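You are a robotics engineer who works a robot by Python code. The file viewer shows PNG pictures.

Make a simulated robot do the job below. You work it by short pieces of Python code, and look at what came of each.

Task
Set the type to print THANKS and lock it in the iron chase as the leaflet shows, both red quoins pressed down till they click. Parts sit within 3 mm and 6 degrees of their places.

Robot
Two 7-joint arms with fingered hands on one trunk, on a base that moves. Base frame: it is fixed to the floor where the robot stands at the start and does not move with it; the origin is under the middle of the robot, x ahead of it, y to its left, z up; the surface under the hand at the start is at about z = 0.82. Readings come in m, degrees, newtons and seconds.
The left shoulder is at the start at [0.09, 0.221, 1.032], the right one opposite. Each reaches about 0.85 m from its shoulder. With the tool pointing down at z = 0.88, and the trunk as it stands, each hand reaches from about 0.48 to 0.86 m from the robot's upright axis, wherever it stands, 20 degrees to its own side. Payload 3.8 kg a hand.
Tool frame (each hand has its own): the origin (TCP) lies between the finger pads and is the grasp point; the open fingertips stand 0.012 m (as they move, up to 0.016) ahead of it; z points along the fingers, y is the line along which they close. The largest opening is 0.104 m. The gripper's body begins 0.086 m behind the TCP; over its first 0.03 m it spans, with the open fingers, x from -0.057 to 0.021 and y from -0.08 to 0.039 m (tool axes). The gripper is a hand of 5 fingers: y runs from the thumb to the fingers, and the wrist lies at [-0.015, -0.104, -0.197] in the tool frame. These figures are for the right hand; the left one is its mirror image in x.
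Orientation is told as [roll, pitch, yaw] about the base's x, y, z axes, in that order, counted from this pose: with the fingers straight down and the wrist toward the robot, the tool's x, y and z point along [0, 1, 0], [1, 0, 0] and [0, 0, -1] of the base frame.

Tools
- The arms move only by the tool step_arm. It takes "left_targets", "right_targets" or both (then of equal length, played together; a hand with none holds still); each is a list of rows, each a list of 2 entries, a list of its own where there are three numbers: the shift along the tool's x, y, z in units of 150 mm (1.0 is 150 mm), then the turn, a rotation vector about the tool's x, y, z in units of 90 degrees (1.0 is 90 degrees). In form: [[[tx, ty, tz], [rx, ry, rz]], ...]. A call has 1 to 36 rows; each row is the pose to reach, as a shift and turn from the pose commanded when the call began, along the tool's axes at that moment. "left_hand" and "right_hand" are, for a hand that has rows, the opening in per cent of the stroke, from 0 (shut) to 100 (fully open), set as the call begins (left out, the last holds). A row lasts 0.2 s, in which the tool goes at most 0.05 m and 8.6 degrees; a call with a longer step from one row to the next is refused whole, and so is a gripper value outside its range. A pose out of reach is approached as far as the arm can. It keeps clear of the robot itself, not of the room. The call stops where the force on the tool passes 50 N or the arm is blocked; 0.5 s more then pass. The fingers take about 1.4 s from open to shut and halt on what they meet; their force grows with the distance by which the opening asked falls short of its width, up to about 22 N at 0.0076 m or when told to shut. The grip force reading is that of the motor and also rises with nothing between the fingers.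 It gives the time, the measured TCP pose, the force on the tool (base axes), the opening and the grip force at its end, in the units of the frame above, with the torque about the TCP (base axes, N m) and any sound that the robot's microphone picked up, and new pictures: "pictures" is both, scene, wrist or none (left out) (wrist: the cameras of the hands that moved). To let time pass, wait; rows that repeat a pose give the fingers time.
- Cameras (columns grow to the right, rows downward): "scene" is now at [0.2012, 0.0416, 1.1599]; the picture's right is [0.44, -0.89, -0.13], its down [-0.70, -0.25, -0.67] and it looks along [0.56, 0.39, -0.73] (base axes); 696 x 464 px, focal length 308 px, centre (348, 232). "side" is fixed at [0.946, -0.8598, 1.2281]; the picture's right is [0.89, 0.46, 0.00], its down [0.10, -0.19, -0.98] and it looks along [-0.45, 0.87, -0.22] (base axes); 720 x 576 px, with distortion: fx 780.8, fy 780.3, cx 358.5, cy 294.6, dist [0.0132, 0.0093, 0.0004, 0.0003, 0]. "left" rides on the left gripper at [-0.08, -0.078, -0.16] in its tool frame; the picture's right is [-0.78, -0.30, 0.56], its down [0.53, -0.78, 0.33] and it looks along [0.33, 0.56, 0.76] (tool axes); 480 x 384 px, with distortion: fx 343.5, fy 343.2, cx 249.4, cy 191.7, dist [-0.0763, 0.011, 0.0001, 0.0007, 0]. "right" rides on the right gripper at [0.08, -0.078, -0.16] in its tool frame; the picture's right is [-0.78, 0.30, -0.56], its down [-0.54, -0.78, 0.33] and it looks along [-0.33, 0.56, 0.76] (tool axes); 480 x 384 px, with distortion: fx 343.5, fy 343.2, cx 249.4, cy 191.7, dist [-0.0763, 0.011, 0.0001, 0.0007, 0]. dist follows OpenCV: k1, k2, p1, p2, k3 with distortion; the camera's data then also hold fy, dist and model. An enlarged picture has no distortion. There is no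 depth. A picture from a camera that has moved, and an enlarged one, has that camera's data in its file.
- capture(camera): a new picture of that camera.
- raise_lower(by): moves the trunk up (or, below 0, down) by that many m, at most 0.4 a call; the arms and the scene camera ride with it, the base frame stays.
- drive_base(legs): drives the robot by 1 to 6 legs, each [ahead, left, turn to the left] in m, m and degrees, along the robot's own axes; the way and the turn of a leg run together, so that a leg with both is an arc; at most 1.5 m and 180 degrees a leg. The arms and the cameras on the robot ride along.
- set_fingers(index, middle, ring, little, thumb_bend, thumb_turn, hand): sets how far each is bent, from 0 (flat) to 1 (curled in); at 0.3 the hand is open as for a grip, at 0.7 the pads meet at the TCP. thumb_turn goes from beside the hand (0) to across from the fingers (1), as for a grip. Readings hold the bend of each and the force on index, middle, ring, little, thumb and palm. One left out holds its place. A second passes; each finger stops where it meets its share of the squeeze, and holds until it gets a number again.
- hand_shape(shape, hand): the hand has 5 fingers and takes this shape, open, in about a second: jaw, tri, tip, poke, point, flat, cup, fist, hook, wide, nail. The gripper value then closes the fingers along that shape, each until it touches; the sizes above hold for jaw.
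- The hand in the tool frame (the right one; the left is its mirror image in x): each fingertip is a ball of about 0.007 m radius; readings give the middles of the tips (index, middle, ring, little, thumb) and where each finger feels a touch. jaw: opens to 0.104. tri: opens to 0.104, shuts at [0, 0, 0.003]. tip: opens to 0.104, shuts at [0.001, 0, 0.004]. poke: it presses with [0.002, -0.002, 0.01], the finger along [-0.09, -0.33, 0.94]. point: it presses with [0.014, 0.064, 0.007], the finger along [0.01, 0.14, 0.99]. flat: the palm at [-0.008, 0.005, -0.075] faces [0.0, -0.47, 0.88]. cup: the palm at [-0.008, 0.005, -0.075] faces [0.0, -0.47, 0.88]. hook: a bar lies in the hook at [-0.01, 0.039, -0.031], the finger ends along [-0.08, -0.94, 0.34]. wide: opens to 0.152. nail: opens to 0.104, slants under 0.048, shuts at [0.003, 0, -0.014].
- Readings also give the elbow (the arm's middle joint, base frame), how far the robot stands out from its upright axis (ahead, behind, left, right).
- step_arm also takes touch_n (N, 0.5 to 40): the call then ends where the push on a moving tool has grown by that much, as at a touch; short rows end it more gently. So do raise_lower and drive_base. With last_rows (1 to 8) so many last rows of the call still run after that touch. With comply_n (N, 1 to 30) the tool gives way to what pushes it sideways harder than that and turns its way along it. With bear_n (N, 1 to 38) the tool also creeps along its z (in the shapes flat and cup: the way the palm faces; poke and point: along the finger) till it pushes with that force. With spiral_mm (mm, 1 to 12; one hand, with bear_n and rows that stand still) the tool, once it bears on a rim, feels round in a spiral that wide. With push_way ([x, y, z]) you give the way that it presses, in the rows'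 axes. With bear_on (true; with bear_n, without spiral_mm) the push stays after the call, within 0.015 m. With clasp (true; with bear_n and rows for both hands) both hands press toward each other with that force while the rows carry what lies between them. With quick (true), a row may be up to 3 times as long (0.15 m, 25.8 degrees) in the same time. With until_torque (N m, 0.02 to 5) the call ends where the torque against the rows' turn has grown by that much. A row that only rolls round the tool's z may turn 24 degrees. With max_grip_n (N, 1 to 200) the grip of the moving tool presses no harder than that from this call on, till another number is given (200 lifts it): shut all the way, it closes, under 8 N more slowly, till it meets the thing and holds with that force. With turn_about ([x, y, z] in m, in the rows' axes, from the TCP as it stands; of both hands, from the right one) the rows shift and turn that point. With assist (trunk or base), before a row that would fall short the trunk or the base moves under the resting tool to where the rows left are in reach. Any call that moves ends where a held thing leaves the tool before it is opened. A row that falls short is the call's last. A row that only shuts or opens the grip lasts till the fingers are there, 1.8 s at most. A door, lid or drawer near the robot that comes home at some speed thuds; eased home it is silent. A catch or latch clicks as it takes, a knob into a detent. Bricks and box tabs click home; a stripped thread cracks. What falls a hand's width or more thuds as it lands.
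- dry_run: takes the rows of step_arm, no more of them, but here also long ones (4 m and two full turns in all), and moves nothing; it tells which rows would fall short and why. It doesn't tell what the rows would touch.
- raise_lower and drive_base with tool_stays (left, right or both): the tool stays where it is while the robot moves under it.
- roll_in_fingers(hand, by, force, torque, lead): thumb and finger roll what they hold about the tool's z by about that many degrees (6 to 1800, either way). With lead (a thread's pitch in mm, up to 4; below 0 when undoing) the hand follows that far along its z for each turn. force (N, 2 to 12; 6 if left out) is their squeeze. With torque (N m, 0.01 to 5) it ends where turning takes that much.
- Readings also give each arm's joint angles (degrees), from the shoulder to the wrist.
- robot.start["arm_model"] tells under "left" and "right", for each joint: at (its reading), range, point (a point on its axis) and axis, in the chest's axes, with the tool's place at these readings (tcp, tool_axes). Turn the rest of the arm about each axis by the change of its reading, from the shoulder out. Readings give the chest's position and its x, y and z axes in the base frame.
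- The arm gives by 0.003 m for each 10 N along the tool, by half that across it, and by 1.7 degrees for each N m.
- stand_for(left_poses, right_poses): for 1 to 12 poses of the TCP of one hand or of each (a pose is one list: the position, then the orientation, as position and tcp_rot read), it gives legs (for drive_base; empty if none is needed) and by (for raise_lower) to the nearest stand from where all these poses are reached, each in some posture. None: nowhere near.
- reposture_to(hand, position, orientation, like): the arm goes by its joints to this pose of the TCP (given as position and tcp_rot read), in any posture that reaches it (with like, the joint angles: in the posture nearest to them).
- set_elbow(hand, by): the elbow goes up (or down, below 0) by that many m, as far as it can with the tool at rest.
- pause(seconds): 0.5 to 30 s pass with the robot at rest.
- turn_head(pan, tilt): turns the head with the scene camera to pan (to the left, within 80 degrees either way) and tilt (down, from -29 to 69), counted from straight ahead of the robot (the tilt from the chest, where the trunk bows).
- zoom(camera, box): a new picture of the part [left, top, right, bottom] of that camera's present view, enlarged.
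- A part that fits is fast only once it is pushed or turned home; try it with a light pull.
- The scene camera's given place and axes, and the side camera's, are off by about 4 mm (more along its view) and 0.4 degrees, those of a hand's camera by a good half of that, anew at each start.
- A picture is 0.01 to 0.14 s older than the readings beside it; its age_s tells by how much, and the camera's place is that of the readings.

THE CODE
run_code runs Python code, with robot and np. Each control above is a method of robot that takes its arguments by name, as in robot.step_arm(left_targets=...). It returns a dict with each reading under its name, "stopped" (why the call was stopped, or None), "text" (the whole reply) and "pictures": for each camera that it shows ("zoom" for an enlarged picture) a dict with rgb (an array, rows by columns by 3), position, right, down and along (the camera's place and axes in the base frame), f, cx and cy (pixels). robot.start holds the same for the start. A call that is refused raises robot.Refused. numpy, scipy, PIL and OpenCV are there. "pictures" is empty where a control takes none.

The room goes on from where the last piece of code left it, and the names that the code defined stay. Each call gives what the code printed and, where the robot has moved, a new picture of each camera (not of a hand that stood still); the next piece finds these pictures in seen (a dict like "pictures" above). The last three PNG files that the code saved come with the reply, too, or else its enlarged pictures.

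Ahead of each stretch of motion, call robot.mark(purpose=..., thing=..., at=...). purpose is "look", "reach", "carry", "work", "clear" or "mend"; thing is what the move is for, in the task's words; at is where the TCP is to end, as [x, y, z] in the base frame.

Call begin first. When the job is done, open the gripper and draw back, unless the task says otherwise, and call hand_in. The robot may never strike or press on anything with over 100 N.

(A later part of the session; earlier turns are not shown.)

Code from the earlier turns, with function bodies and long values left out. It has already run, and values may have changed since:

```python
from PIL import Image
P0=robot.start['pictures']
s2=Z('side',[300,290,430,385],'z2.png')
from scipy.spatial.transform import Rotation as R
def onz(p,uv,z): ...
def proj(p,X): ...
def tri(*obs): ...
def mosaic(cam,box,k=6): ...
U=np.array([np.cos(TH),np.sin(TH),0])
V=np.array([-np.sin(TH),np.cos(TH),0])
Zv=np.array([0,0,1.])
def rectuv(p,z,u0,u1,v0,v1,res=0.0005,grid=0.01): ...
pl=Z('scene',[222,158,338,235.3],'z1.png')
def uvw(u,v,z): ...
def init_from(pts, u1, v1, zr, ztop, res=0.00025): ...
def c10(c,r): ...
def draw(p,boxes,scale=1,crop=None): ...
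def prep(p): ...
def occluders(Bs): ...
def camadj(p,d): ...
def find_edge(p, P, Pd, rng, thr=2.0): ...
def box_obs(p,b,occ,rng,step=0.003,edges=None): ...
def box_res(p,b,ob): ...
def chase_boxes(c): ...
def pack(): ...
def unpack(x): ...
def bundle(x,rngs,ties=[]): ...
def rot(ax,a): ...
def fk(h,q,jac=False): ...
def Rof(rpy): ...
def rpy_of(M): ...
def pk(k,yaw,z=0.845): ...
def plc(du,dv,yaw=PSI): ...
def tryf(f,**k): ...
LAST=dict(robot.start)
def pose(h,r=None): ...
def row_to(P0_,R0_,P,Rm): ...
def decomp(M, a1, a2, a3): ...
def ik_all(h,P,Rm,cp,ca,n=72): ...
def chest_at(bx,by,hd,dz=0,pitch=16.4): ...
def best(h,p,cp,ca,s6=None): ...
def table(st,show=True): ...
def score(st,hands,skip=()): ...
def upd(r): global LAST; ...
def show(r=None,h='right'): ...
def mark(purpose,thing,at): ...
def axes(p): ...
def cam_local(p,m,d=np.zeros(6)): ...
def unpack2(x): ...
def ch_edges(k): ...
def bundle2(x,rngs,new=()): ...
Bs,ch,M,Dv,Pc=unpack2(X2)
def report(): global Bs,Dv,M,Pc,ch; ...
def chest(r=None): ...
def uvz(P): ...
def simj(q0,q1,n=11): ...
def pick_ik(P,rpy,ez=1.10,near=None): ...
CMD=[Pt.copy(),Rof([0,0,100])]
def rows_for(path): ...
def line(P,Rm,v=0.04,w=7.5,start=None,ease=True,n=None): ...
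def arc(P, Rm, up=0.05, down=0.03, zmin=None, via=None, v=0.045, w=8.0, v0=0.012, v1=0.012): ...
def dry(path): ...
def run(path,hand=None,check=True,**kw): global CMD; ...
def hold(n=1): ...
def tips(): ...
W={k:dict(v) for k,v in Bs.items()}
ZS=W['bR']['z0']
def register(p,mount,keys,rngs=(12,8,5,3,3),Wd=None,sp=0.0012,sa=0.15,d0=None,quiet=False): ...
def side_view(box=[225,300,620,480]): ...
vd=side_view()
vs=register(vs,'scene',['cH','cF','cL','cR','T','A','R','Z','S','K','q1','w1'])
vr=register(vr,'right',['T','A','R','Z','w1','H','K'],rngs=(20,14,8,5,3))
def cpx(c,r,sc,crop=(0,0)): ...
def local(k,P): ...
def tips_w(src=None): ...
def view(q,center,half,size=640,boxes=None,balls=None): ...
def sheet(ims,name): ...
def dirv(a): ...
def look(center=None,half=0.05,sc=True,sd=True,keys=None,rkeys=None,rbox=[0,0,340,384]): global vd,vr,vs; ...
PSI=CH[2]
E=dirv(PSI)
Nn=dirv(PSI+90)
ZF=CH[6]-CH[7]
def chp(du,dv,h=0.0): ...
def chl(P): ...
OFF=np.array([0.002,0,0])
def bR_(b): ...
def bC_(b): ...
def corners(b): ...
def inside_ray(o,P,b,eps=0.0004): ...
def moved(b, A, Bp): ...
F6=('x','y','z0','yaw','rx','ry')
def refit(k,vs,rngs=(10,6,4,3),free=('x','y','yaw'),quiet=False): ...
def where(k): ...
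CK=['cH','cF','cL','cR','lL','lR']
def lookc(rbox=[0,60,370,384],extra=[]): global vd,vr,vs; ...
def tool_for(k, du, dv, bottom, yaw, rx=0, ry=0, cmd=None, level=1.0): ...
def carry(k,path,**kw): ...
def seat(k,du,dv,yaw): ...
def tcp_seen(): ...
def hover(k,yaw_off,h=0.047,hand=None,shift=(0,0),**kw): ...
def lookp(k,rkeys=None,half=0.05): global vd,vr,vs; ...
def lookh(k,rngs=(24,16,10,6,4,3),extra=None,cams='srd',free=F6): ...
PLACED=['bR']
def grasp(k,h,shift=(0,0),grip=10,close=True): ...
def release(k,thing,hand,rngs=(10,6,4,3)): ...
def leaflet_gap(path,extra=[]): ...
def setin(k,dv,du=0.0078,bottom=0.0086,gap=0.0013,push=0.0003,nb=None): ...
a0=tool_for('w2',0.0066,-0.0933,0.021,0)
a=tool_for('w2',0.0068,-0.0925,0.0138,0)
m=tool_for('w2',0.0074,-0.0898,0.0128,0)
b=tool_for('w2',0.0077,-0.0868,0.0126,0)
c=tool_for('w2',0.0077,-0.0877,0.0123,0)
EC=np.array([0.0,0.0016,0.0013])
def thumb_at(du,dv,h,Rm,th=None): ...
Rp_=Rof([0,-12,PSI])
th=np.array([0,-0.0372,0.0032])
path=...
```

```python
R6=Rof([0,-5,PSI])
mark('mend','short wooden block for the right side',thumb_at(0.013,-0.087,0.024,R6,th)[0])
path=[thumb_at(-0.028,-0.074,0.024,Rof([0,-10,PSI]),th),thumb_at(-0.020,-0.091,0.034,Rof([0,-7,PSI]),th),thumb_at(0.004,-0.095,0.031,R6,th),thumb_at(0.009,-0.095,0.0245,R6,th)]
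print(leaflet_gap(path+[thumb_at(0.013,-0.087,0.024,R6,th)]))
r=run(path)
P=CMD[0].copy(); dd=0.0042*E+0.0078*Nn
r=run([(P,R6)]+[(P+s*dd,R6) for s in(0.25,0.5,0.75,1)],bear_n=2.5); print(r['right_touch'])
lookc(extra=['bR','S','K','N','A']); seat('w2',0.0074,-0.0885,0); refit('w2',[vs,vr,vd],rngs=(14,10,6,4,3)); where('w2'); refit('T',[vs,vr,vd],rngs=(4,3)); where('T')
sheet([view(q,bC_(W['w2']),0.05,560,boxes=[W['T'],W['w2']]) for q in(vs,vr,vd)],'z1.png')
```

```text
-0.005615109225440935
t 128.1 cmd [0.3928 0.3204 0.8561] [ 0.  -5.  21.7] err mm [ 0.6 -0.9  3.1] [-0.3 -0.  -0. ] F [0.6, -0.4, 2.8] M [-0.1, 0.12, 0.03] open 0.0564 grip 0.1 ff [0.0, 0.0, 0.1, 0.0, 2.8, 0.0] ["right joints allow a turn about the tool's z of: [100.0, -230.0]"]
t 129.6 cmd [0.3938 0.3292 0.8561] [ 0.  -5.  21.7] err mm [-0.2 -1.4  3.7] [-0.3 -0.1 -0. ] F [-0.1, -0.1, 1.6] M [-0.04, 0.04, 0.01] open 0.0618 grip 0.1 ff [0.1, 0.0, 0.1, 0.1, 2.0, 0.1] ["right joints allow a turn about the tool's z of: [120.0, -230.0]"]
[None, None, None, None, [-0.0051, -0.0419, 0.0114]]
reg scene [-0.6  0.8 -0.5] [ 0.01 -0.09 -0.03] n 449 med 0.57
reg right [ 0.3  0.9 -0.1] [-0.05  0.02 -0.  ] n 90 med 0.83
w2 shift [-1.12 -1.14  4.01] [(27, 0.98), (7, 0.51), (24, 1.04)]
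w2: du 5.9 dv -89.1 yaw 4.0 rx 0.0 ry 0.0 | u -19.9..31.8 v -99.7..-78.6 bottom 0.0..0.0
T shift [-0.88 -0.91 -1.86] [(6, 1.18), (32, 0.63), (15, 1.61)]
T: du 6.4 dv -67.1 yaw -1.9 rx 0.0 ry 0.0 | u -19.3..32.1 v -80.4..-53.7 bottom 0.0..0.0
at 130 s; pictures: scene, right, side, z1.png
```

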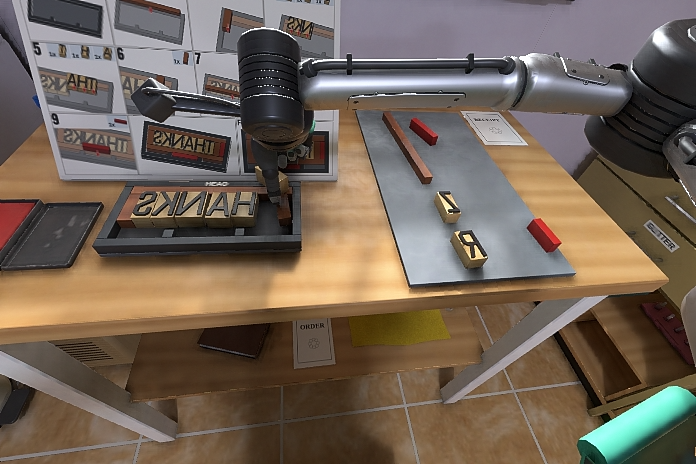

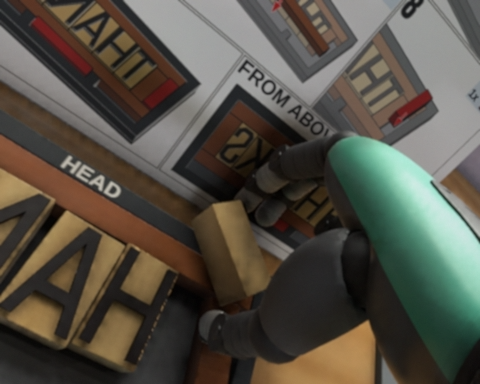

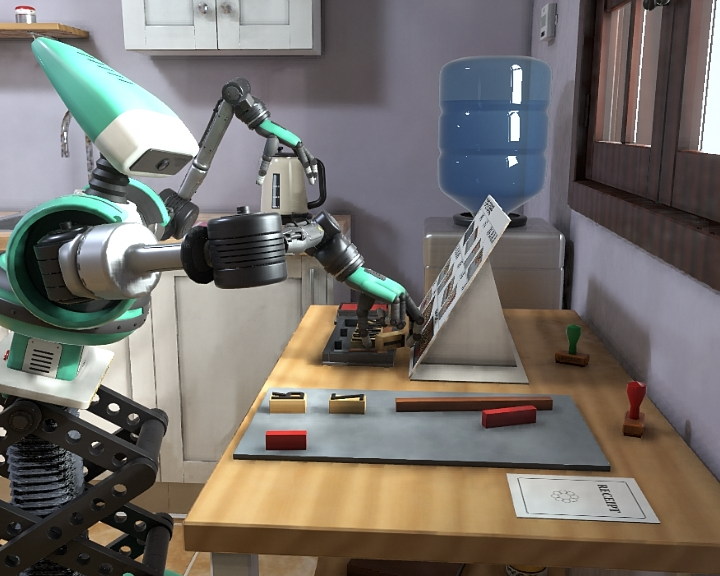

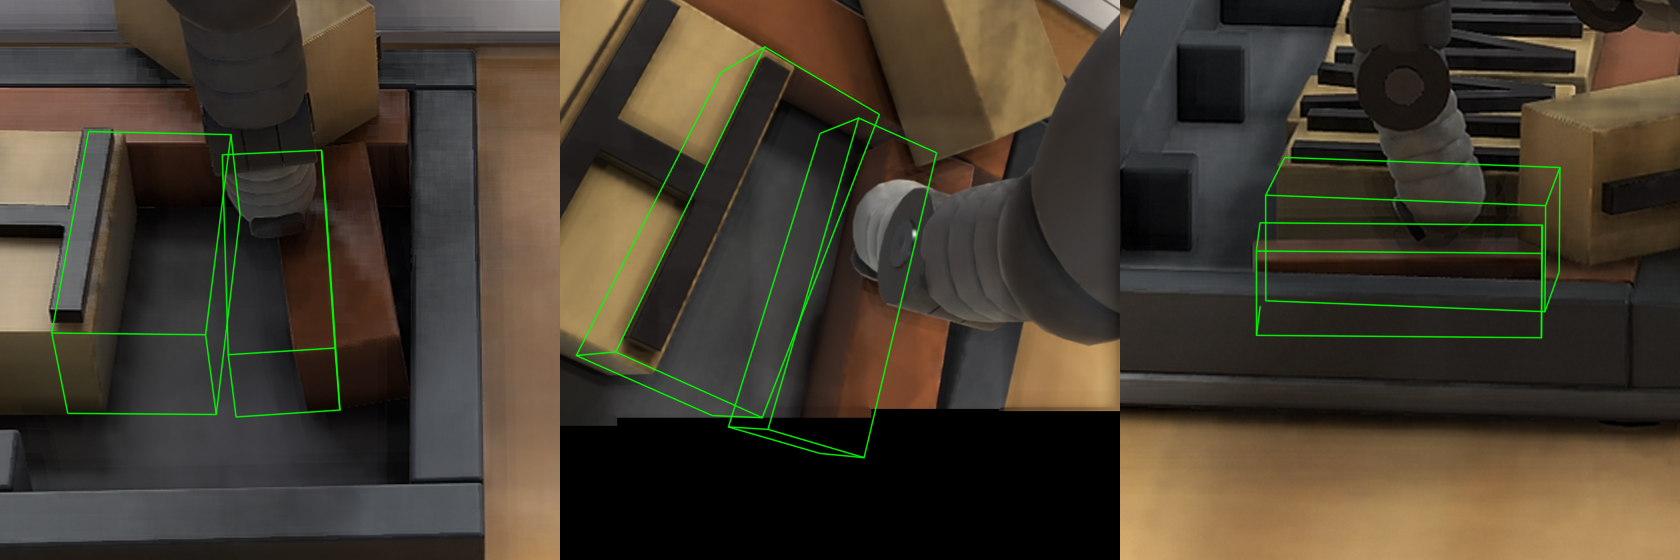

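```python
vr2=cam_local(mosaic('right',[0,60,400,384],k=4),M['right'],vr['d'])
Image.fromarray(vr2['rgb']).resize((vr2['rgb'].shape[1]*3//4,vr2['rgb'].shape[0]*3//4)).save('z0.png')
vd=side_view([320,290,440,386])
Image.fromarray(view(vd,chp(0.035,-0.06,0.03),0.08,900)).save('z1.png')
Image.fromarray(vs['rgb'][300:950,0:1400]).save('z2.png')
print(LAST['text'][-1200:]); print(chl(tips_w((CMD[0]+EC,CMD[1])))*1000)
```

```text
032], [0.0104, 0.0593, 0.0042], [0.0281, 0.0597, 0.0002], [0.0431, 0.0566, -0.0189], [-0.0003, -0.0587, 0.0021]]
left_joint angles: [77.7, 75.1, -3.8, 108.3, 82.9, -113.9, 20.5]
left_elbow: [-0.281, 0.5757, 1.0163]
right_position: [0.3936, 0.3278, 0.8598]
right_tcp_rot: [-0.3, -5.0, 21.7]
right_wrist_force: [-0.1, -0.1, 1.6]
right_moment: [-0.04, 0.04, 0.01]
right_opening: 0.0618
right_gripper_force: 0.1
right_shape: tri
right_bend: [0.48, 0.47, 0.95, 0.96, 0.45, 0.99]
right_finger forces: [0.1, 0.0, 0.1, 0.1, 2.0, 0.1]
right_fingertips: [[0.0092, 0.0357, 0.0038], [-0.0088, 0.0371, 0.0046], [-0.0253, -0.0069, -0.0553], [-0.0366, -0.0079, -0.0615], [0.0007, -0.0393, 0.0041]]
right_touch: [-, -, -, -, [-0.0051, -0.0419, 0.0114]]
right_joint angles: [117.3, 38.9, -98.4, 113.3, 54.8, -85.1, 91.3]
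right_elbow: [0.3675, -0.0456, 1.0707]
right joints allow a turn about the tool's z of: [120.0, -230.0]
trunk travel left (down, up): [-0.121, 0.335]
robot x, y, heading: [-0.1271, 0.0673, 35.9]
stands out: [0.638, 0.381, 0.573, 0.445]
chest position: [-0.0831, 0.0974, 1.0401]
chest axes: [[0.776, 0.5624, -0.2856], [-0.5869, 0.8097, 0.0], [0.2313, 0.1677, 0.9583]]
head pan, tilt: [-21.9, 33.0]
[[ 85.8749 -78.      30.2559]
 [ 87.3393 -96.      29.581 ]
 [ 11.1864 -86.5     23.4204]]
at 130 s; pictures: z0.png, z1.png, z2.png
```

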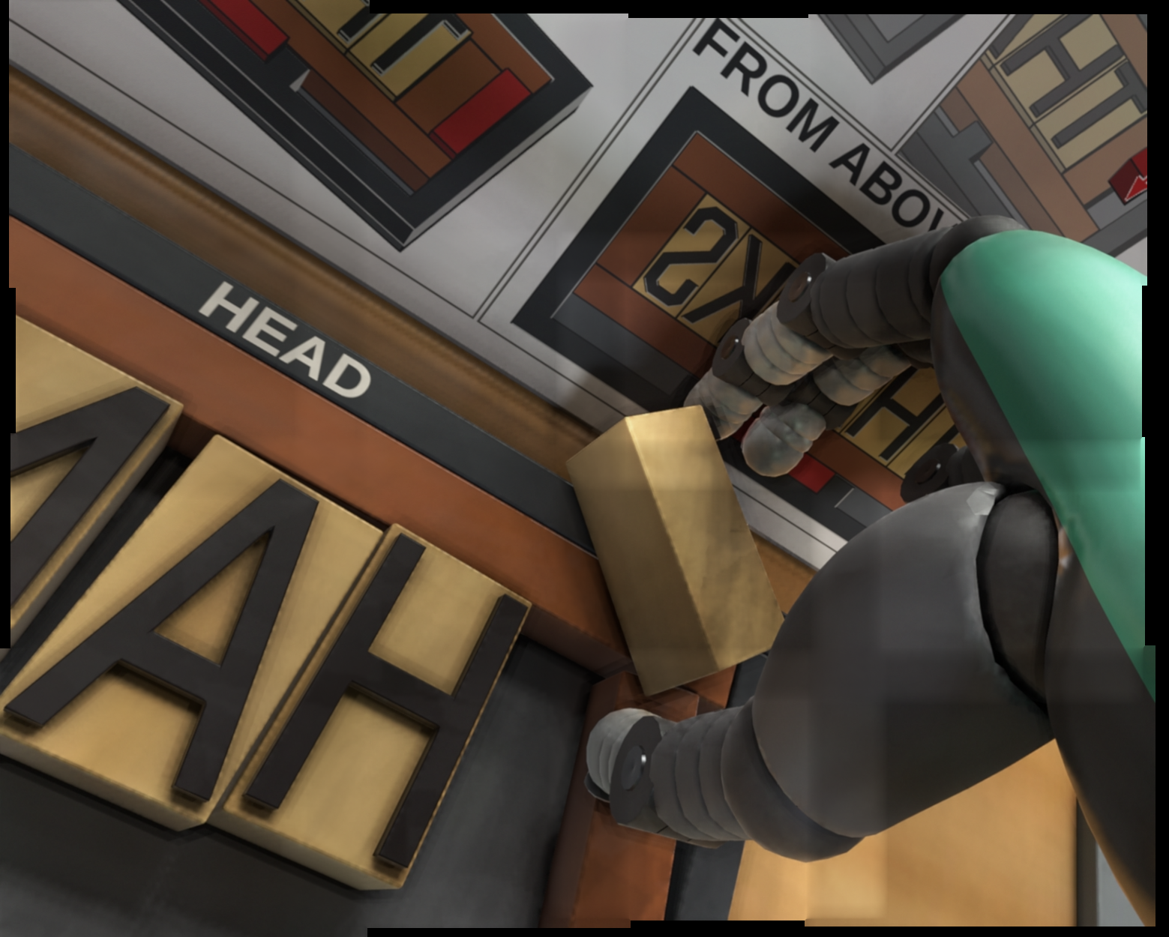

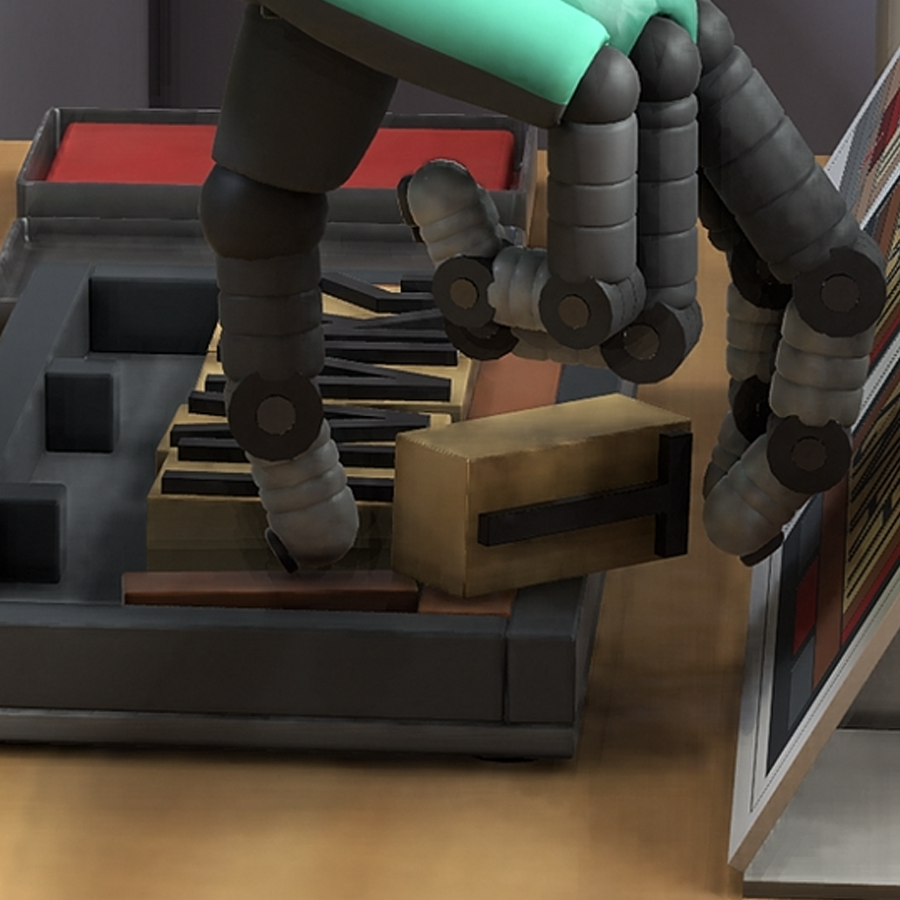

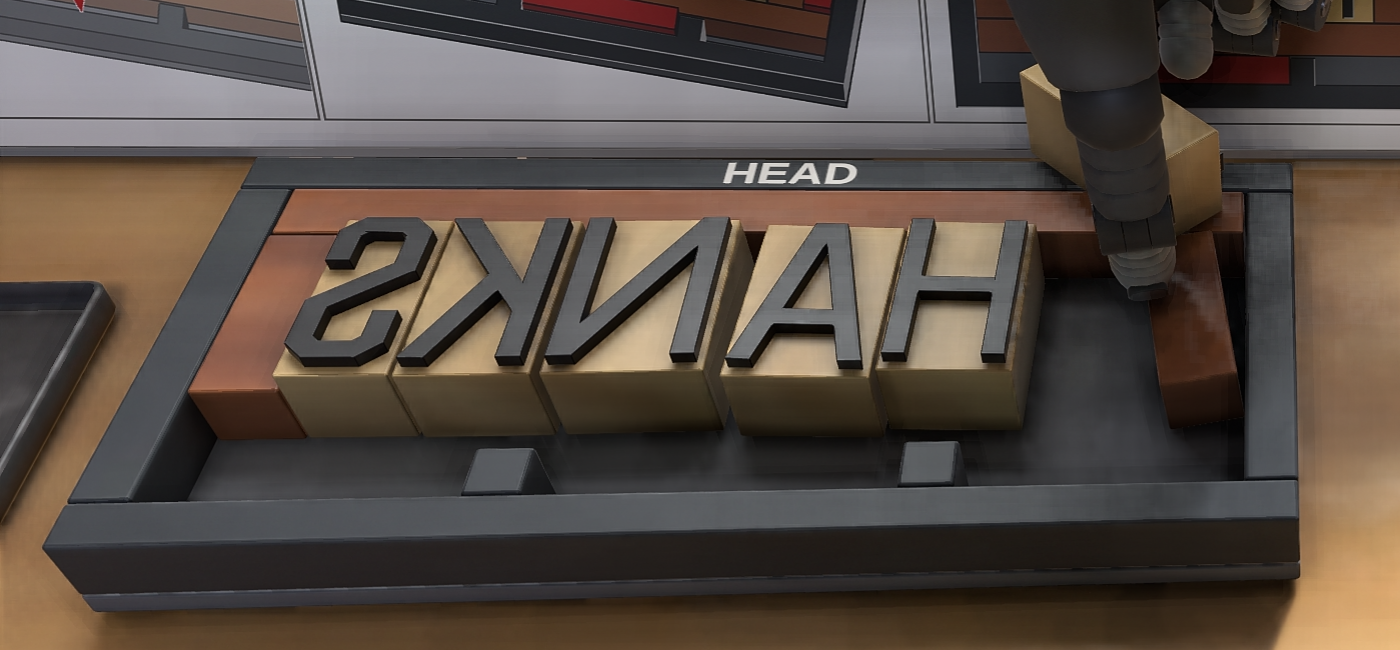

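```python
def unview(q,center,half,size,px):
    c=proj(q,center)[0]; hp=half*q['f']/((np.array(center)-q['position'])@q['along']); s=size/(2*hp)
    return (np.array(px)+0.5-size/2)/s+c
cv_=chp(0.035,-0.06,0.03); hT=ZF+0.0156+0.025
pts=[tri((vd,unview(vd,cv_,0.08,900,a)),(vr2,np.array(b)/0.75)) for a,b in[((396,434),(720,668)),((620,394),(628,417)),((691,419),(701,406))]]
for X,e in pts: print(chl(X)[0]*1000,e)
foot,head,headL=[p[0] for p in pts]
yw=np.degrees(np.arctan2(*(head-foot)[[1,0]])); c=(foot+head)/2-0.0099*dirv(yw+90)
W['T'].update(x=c[0],y=c[1],z0=ZF+0.0156+0.0125-W['T']['h']/2,yaw=yw,rx=90.,ry=0.)
vr2['k']=2; prep(vr2)
refit('T',[vs,vr2,vd],rngs=(14,10,6,4,3),free=F6); where('T')
seat('w2',0.007,-0.099,8); refit('w2',[vs,vr2,vd],rngs=(20,14,10,6,4,3)); where('w2')
seat('H',0.0075,-0.043,0); seat('A',0.0063,-0.011,-3); seat('N',0.0075,0.025,0)
for k in('H','A','N','K','S'): refit(k,[vs,vr2],rngs=(14,10,6,4,3)); where(k)
sheet([view(q,bC_(W['T']),0.065,560,boxes=[W[k] for k in('T','w2','H','A')]) for q in(vs,vr2,vd)],'z1.png')
Image.fromarray(view(vs,chp(0,0,0.02),0.13,1300,boxes=[W[k] for k in PLACED+CK])[350:950]).save('z2.png')
```

```text
[ 28.1252 -92.4677  41.7511] [0.4, 0.4]
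[ 65.1937 -58.2004  40.6172] [0.1, 0.1]
[ 78.2284 -72.405   40.221 ] [0.0, 0.0]
T shift [-0.8   0.1   0.55  0.39  1.1   1.42] [(48, 0.5), (57, 0.76), (68, 0.63)]
T: du 52.7 dv -82.2 yaw 43.1 rx 91.1 ry 1.4 | u 27.1..78.3 v -106.8..-57.7 bottom 15.7..42.0
w2 shift [-0.48 -0.11 -0.76] [(53, 0.65), (35, 2.91), (29, 0.36)]
w2: du 6.5 dv -98.9 yaw 7.2 rx 0.0 ry 0.0 | u -19.7..32.7 v -110.9..-87.0 bottom 0.0..0.0
H shift [ 0.41 -3.06 -1.91] [(64, 0.39), (58, 1.32)]
H: du 6.8 dv -46.0 yaw -1.9 rx 0.0 ry 0.0 | u -19.1..32.6 v -61.8..-30.2 bottom 0.0..0.0
A shift [ 0.2  -3.26  0.83] [(48, 0.7), (61, 0.88)]
A: du 5.3 dv -14.1 yaw -2.2 rx 0.0 ry 0.0 | u -20.6..31.2 v -31.0..2.8 bottom 0.0..0.0
N shift [ 0.51 -0.91  0.85] [(53, 0.31), (37, 0.43)]
N: du 7.6 dv 24.0 yaw 0.8 rx 0.0 ry 0.0 | u -17.9..33.2 v 6.6..41.3 bottom 0.0..0.0
K shift [-0.31  0.89  1.88] [(40, 0.52)]
K: du 7.3 dv 58.1 yaw 0.7 rx 0.0 ry 0.0 | u -18.1..32.8 v 43.9..72.4 bottom 0.0..0.0
S shift [ 0.27 -0.45 -1.27] [(26, 0.33)]
S: du 7.5 dv 82.8 yaw -0.7 rx 0.0 ry 0.0 | u -17.9..33.0 v 71.2..94.5 bottom 0.0..0.0
at 130 s; pictures: z1.png, z2.png
```

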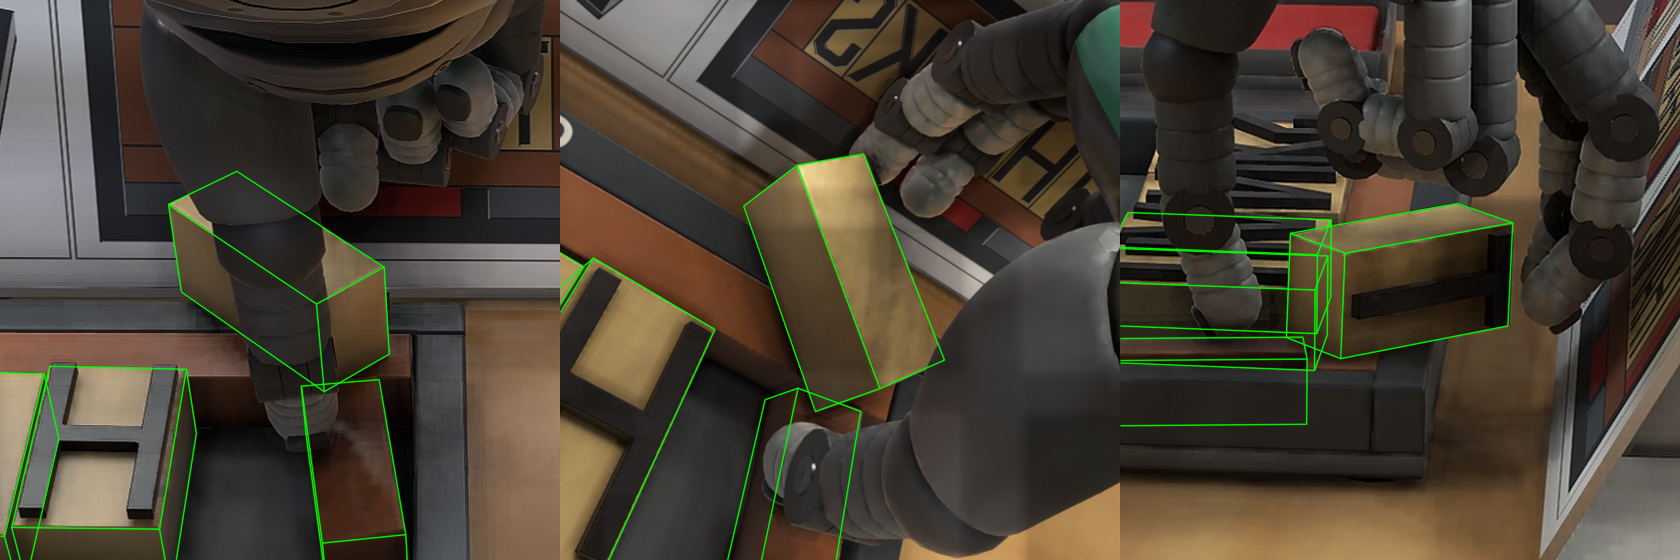

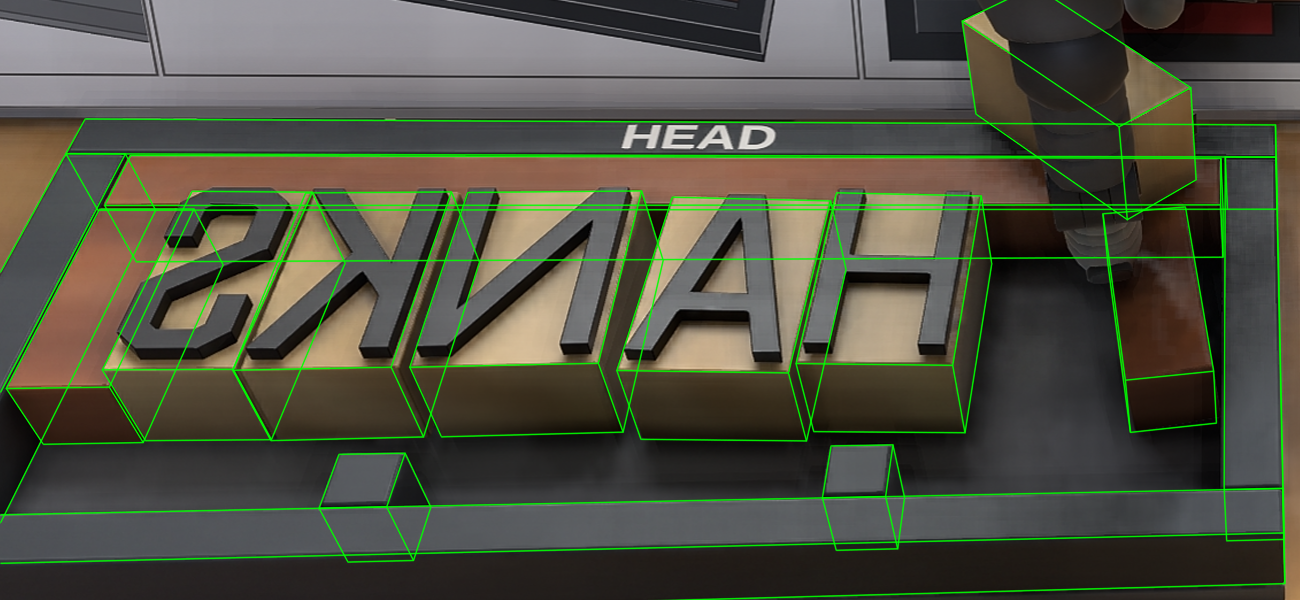

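```python
lp=[tri((vd,unview(vd,cv_,0.08,900,(731,862))),(vs,proj(vs,np.array([0.4626,0.257,0.8195]))[0]))]
print(lp)
# leaflet plane from its corners in the first pictures
S0=cam_local(P0['scene'],M['scene'],Dv['s0']); D0=cam_local(P0['side'],M['side'],Dv['d0']); L0=cam_local(P0['left'],M['left'],Dv['l0'])
A_=tri((cam_local(pl,M['scene'],Dv['s0']),(1337/2,797/2)),(cam_local(s2,M['side'],Dv['d0']),(602,507)))[0]; B_=tri((L0,(298,6)),(D0,(506.5,216.5)))[0]; C_=tri((S0,(35,40)),(D0,(488.5,195)))[0]
print(chl(np.array([A_,B_,C_]))*1000)
LN=np.cross(B_-A_,C_-B_); LN/=np.linalg.norm(LN); LN*=np.sign(LN[2]); LA=A_
def hand_pts(op):
    y=op/2+0.0075; out=[]
    for x_ in(0.009,-0.009): out+=[[x_,y,0.004,0.009],[x_,y+0.013,-0.0065,0.008],[x_,y+0.0205,-0.034,0.008],[x_,0.035,-0.075,0.01]]
    out+=[[-0.028,0.03,-0.025,0.008],[-0.045,0.02,-0.035,0.008],[0,-y,0.003,0.009],[0,-y-0.006,-0.016,0.008],[0,-0.06,-0.07,0.018],[0.08,-0.078,-0.16,0.03],[-0.015,-0.02,-0.11,0.04]]
    return np.array(out)
def lgap(P,Rm,op):
    H_=hand_pts(op); X=P+EC+H_[:,:3]@Rm.T; return ((X-LA)@LN-H_[:,3]).min()
print('now',lgap(*CMD,0.06))
bT=W['T']; cT=bC_(bT)
def Rh(yaw,roll): return Rof([roll,0,yaw])
for roll in(0,10,15,20,30):
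    Rm=Rh(bT['yaw'],roll); P=cT+0.003*Zv-0.004*Rm[:,2]-EC
    print(roll,round(lgap(P,Rm,0.06)*1000,1),pick_ik(P,[roll,0,bT['yaw']])[2])
for pos in([0.54,0.01],[0.58,0.03]):
    for yaw in(25,45,65,85):
        print(pos,yaw,[(np.round(pick_ik(pos+[ZS+0.02],[rl,0,yaw])[0]),int(pick_ik(pos+[ZS+0.02],[rl,0,yaw])[2])) for rl in(-50,0)])
```

```text
[(array([0.464 , 0.258 , 0.8204]), [1.8, 1.8])]
[[  88.8698 -188.7821   -1.3566]
 [ 235.3465 -183.0528  261.1521]
 [ 235.8405  233.5952  256.7429]]
now 0.004124109758177674
0 8.1 35.39620675514375
10 6.2 38.44700709634945
15 5.3 40.16094232665881
20 4.4 41.984332898509464
30 -2.0 45.910171563164354
[0.54, 0.01] 25 [(array([ 134.,   73., -127.,  124.,   34.,  -95.,   46.]), 19), (array([ 41., 107., -31., 117.,  78., -48.,  40.]), 26)]
[0.54, 0.01] 45 [(array([-156.,  171., -164.,  132.,  167.,   86.,  134.]), -99), (array([ 42., 107., -33., 111., 100., -42.,   4.]), 32)]
[0.54, 0.01] 65 [(array([ 44., 109., -43., 135.,  25., -45.,  28.]), 9), (array([ 41., 102., -30., 103., 117., -49., -30.]), 41)]
[0.54, 0.01] 85 [(array([ 40., 121., -48., 130.,   7., -13.,  38.]), 13), (array([-138.,  139., -157.,   93., -113.,  112.,  131.]), -99)]
[0.58, 0.03] 25 [(array([ 126.,   68., -120.,  113.,   34.,  -91.,   43.]), 23), (array([ 43.,  88., -23., 107.,  70., -62.,  33.]), 36)]
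[0.58, 0.03] 45 [(array([ 131.,   82., -123.,  123.,   27.,  -74.,   29.]), 21), (array([ 41.,  89., -22., 101.,  88., -56.,   3.]), 42)]
[0.58, 0.03] 65 [(array([ 41.,  98., -36., 126.,  30., -47.,  16.]), 18), (array([100.,  87., -81.,  92., 106., -59., -27.]), 51)]
[0.58, 0.03] 85 [(array([ 40., 110., -41., 122.,  39., -16.,   2.]), 22), (array([107.,  81., -88.,  81., 119., -69., -54.]), 45)]
at 130 s; pictures: none, as the robot has not moved
```

```python
RT=Rh(bT['yaw'],15); PT=cT+0.002*Zv-0.004*RT[:,2]-EC-0.0005*RT[:,1]
mark('mend','type T',PT)
up=[(CMD[0]+h*Zv,CMD[1]) for h in(0.008,0.020,0.033)]
p2=line(PT+0.027*Zv,RT,start=up[-1],w=8,ease=False)
print([round(lgap(*p,0.06)*1000) for p in up+p2])
r=run(up+p2)
lookc(extra=['bR','S','K','N']); refit('T',[vs,vr,vd],rngs=(6,4,3),free=F6); where('T')
T_=tcp_seen(); print('seen-cmd',(T_[0]-CMD[0])*1000); print(tips()[[0,1,4]])
sheet([view(q,bC_(W['T'])+0.01*Zv,0.06,560,boxes=[W['T']],balls=tips_w(T_)) for q in(vs,vr,vd)],'z1.png')
```

```text
[8, 14, 20, 18, 16, 16, 16, 17, 18]
t 131.9 cmd [0.3952 0.334  0.8867] [15.   0.  64.8] err mm [-0.3 -0.3  1.3] [ 0.  -0.1  0.1] F [0.1, -0.9, 0.2] M [0.0, 0.03, 0.02] open 0.0597 grip 0.2 ff [0.1, 0.1, 0.0, 0.1, 0.0, 0.1] ["right joints allow a turn about the tool's z of: [160.0, -120.0]"]
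reg scene [-0.6  0.5 -0.5] [ 0.02 -0.09 -0.04] n 467 med 0.46
reg right [1.1 0.9 0.2] [ 0.05 -0.12 -0.11] n 307 med 0.78
T shift [-0.41 -0.1  -0.33 -0.19 -0.95 -1.32] [(66, 0.63), (74, 0.84), (69, 0.54)]
T: du 52.3 dv -82.2 yaw 43.0 rx 90.2 ry 0.1 | u 27.0..77.6 v -106.6..-57.7 bottom 15.8..40.9
seen-cmd [1.2394 0.7045 1.6417]
[[ 0.0092  0.0357  0.0038]
 [-0.0088  0.0371  0.0046]
 [-0.0001 -0.0364  0.0037]]
at 132 s; pictures: scene, right, side, z1.png
```

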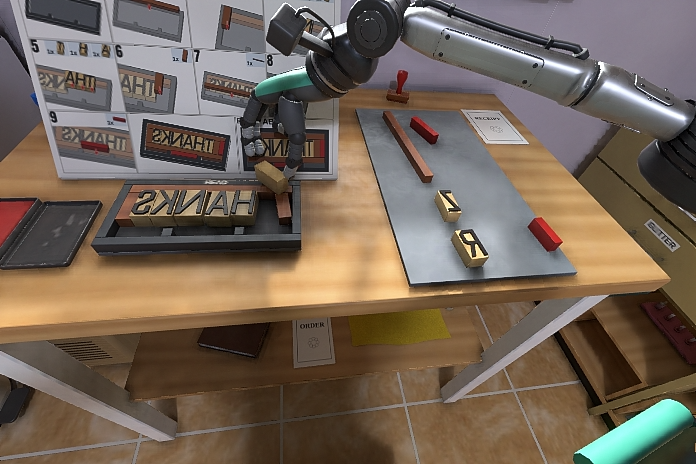

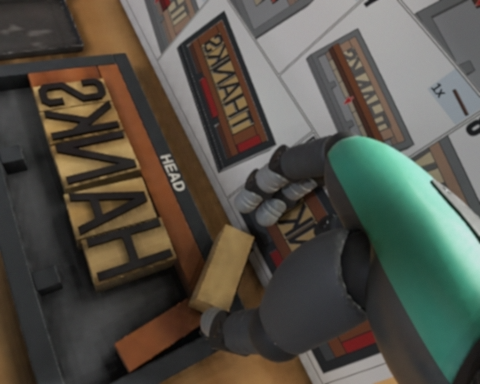

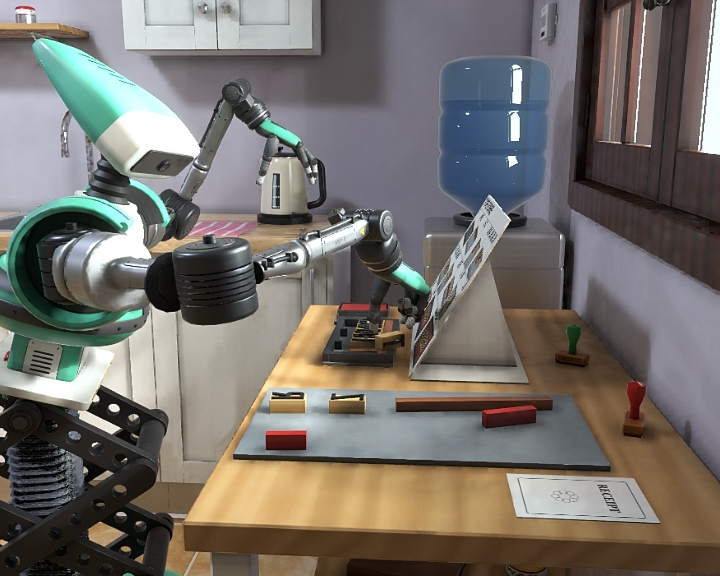

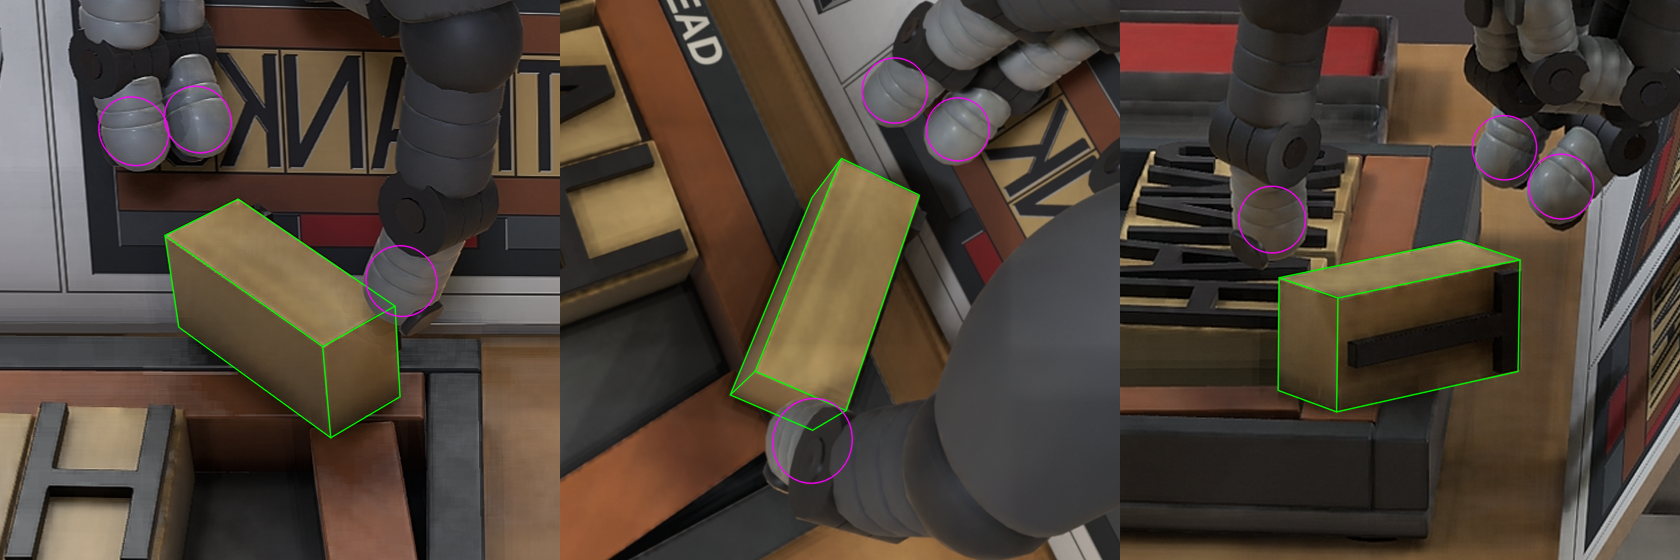

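```python
e=T_[0]-CMD[0]; cT=bC_(W['T'])
PT=cT+0.0035*Zv-0.004*RT[:,2]-e+0.0003*RT[:,1]-0.0003*RT[:,0]
print(lgap(PT,RT,0.06))
r=run([(PT+0.015*Zv,RT),(PT+0.005*Zv,RT),(PT,RT)])
r=run(hold(2),hand=0,max_grip_n=10)
if min(r['right_finger forces'][4],sum(r['right_finger forces'][:2]))<5: r=run(hold(1))
assert 0.042<r['right_opening']<0.054
def tool_for_w(k,c,yaw,rx=0,ry=0):
    b=W[k]; dR=R.from_euler('xyz',[rx,ry,yaw],degrees=True).as_matrix()@bR_(b).T
    return np.array(c)+dR@(CMD[0]+OFF-bC_(b))-OFF, dR@CMD[1]
a=tool_for_w('T',[0.575,0.015,ZS+0.0152+0.012],30,rx=27)
print(a[0],rpy_of(a[1]))
mark('mend','type T',a[0]-0.009*Zv)
path=arc(*a,up=0.045,down=0.03,v=0.04,v0=0.008,via=-0.075*U-0.02*V)
def lgap2(P,Rm,op):
    H_=hand_pts(op); X=P+EC+H_[:,:3]@Rm.T; dp=(X-LA)@LN; dv=-0.190-chl(X)[:,1]
    return (np.hypot(dp.clip(0),dv.clip(0))-H_[:,3]).min()
print([round(lgap2(*p,0.05)*1000) for p in path]); assert min(lgap2(*p,0.05) for p in path)>0.008
H_=hand_pts(0.05); print('heights',np.round(((a[0]+H_[:,:3]@a[1].T)[:,2]-H_[:,3]-ZS)*1000))
r=carry('T',path); print(r['right_joint angles'])
vs=register(mosaic('scene',[85,105,570,295]),'scene',CK+['Z','R','bR','bL','q1','q2','S','K'],rngs=(8,5,3,3)); vd=side_view()
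refit('T',[vs,vd],rngs=(24,16,10,6,4,3),free=F6); print(W['T'],corners(W['T'])[:,2].min()-ZS)
sheet([view(q,bC_(W['T']),0.06,700,boxes=[W['T']]) for q in(vs,vd)],'z1.png')
```

```text
0.0059288574797785425
t 132.9 cmd [0.3942 0.3354 0.8604] [15.   0.  64.8] err mm [-0.4  0.1  1.6] [ 0.1 -0.  -0.1] F [0.2, 0.4, 0.8] M [0.0, -0.02, 0.03] open 0.0597 grip 0.1 ff [0.0, 0.0, 0.0, 0.0, 0.0, 0.0] ["right joints allow a turn about the tool's z of: [170.0, -120.0]"]
t 134.2 cmd [0.3942 0.3354 0.8604] [15.   0.  64.8] err mm [-0.5  0.   1.6] [ 0.1 -0.  -0.1] F [-0.5, 0.5, -0.5] M [-0.02, -0.04, 0.03] open 0.0448 grip 10.9 ff [4.2, 5.0, 0.0, 0.0, 9.1, 0.1] ["right joints allow a turn about the tool's z of: [170.0, -120.0]"]
[0.571  0.0184 0.8585] [-48.1521   0.1235  30.1851]
[14, 27, 45, 58, 67, 75, 90, 107, 126, 147, 158, 144, 127, 121]
heights [13. 21. 40. 65. 27. 35. 53. 78. 61. 81. 21. 35. 61. 49. 76.]
t 137.7 cmd [0.571  0.0184 0.8585] [-48.2   0.1  30.2] err mm [-0.6  0.2  1.7] [-0.1 -0.2  0. ] F [0.0, -0.3, -0.4] M [-0.02, -0.03, -0.02] open 0.0444 grip 10.3 ff [4.9, 5.2, 0.0, 0.0, 10.0, 0.0] ["right joints allow a turn about the tool's z of: [70.0, -170.0]"]
[111.1, 77.0, -99.7, 119.3, 30.6, -89.6, 33.9]
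reg scene [-0.2  0.7 -0.1] [-0.02 -0.01 -0.03] n 639 med 0.42
T shift [ 0.46 -3.59  3.19 -4.37  0.87 -1.96] [(32, 0.98), (69, 0.42)]
{'rx': np.float64(27.868940908999623), 'ry': np.float64(-1.9639750139805117), 'x': np.float64(0.5754565622665515), 'y': np.float64(0.011414209216122125), 'yaw': np.float64(25.626784310488446), 'L': np.float64(0.05060898389531897), 'W': np.float64(0.024985227291008383), 'z0': np.float64(0.8471422452035144), 'h': np.float64(0.019796228291969205)} 0.014937284482718916
at 138 s; pictures: scene, right, side, z1.png
```

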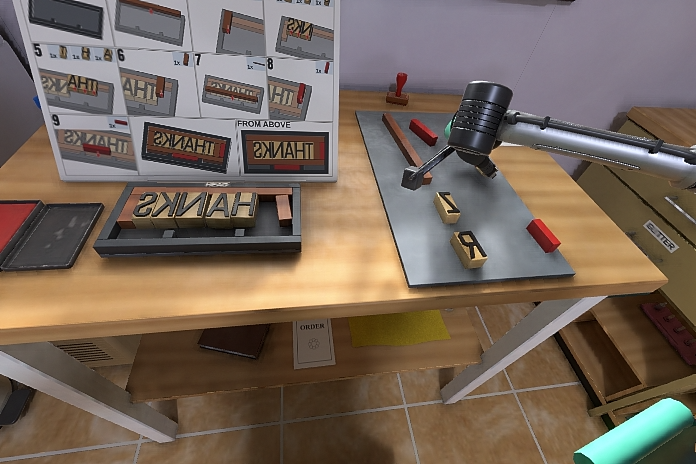

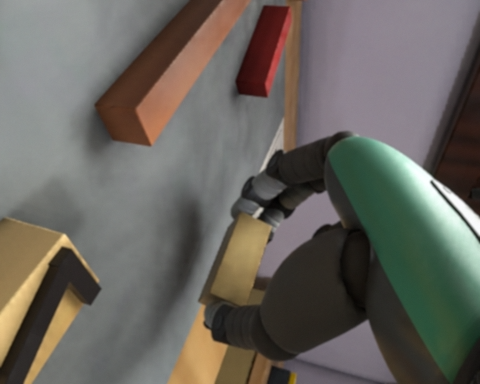

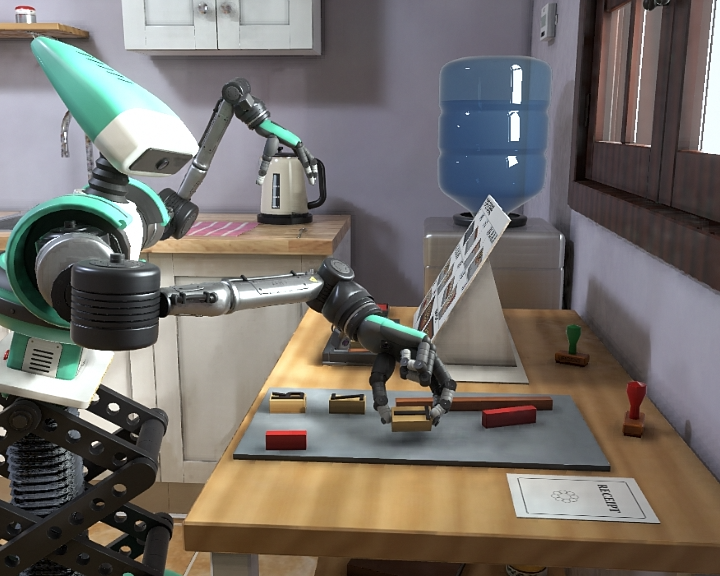

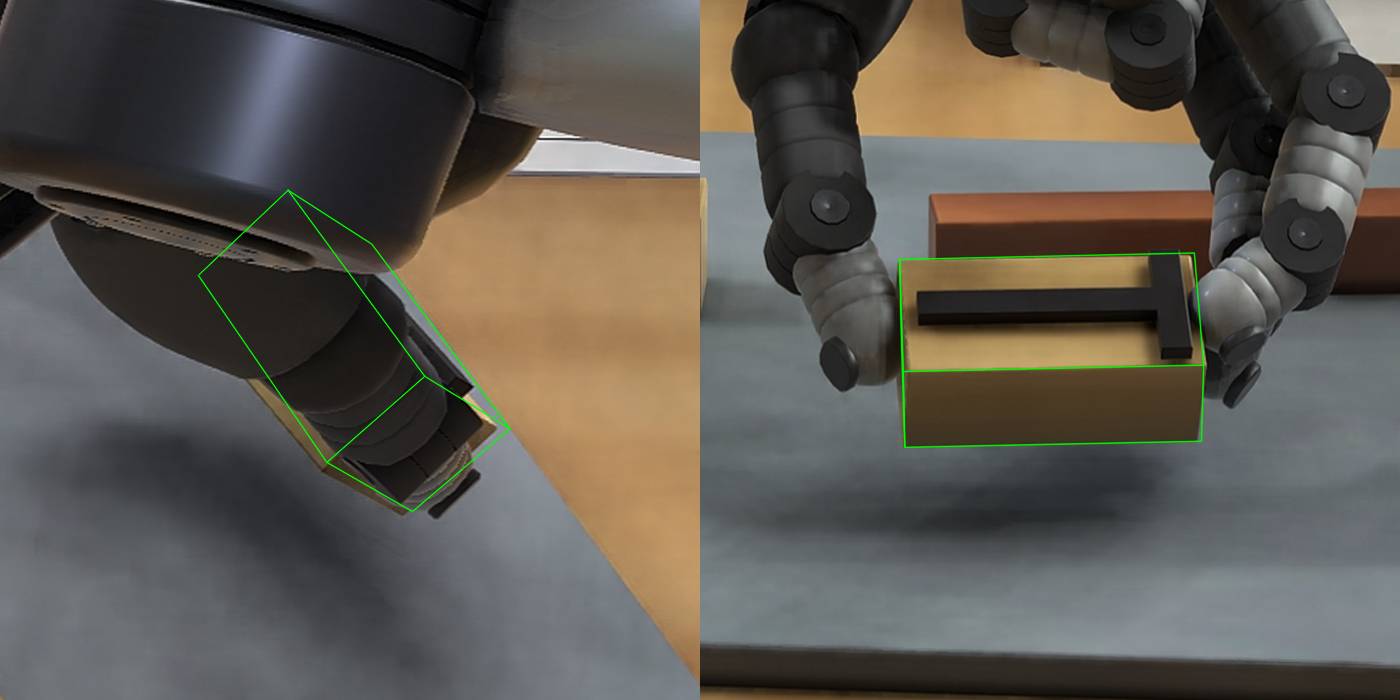

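```python
P=CMD[0].copy(); Rm=CMD[1]
r=carry('T',[(P-0.007*Zv,Rm),(P-0.012*Zv,Rm),(P-0.0135*Zv,Rm)])
r=run(hold(1),hand=64)
c=bC_(W['T'])+0.005*dirv(W['T']['yaw']+90); W['T'].update(x=c[0],y=c[1],z0=ZS,rx=0.,ry=0.,yaw=28.)
vd=side_view(); Image.fromarray(view(vd,bC_(W['T']),0.06,700,boxes=[W['T']])).save('z1.png')
```

```text
t 138.7 cmd [0.571  0.0184 0.845 ] [-48.2   0.1  30.2] err mm [-0.6 -0.3  1.5] [-0.1 -0.2  0. ] F [0.3, -0.9, 0.9] M [0.01, 0.02, -0.04] open 0.0441 grip 10.1 ff [4.4, 5.7, 0.0, 0.1, 10.3, 0.1] ["right joints allow a turn about the tool's z of: [50.0, -170.0]"]
t 140.2 cmd [0.571  0.0184 0.845 ] [-48.2   0.1  30.2] err mm [-0.6 -0.3  1.5] [-0.1 -0.2  0. ] F [1.2, 0.0, -0.5] M [-0.02, 0.01, -0.01] open 0.0669 grip 0.1 ff [0.0, 0.1, 0.0, 0.0, 0.1, 0.0] ["right joints allow a turn about the tool's z of: [50.0, -170.0]"]
at 140 s; pictures: scene, right, side, z1.png
```

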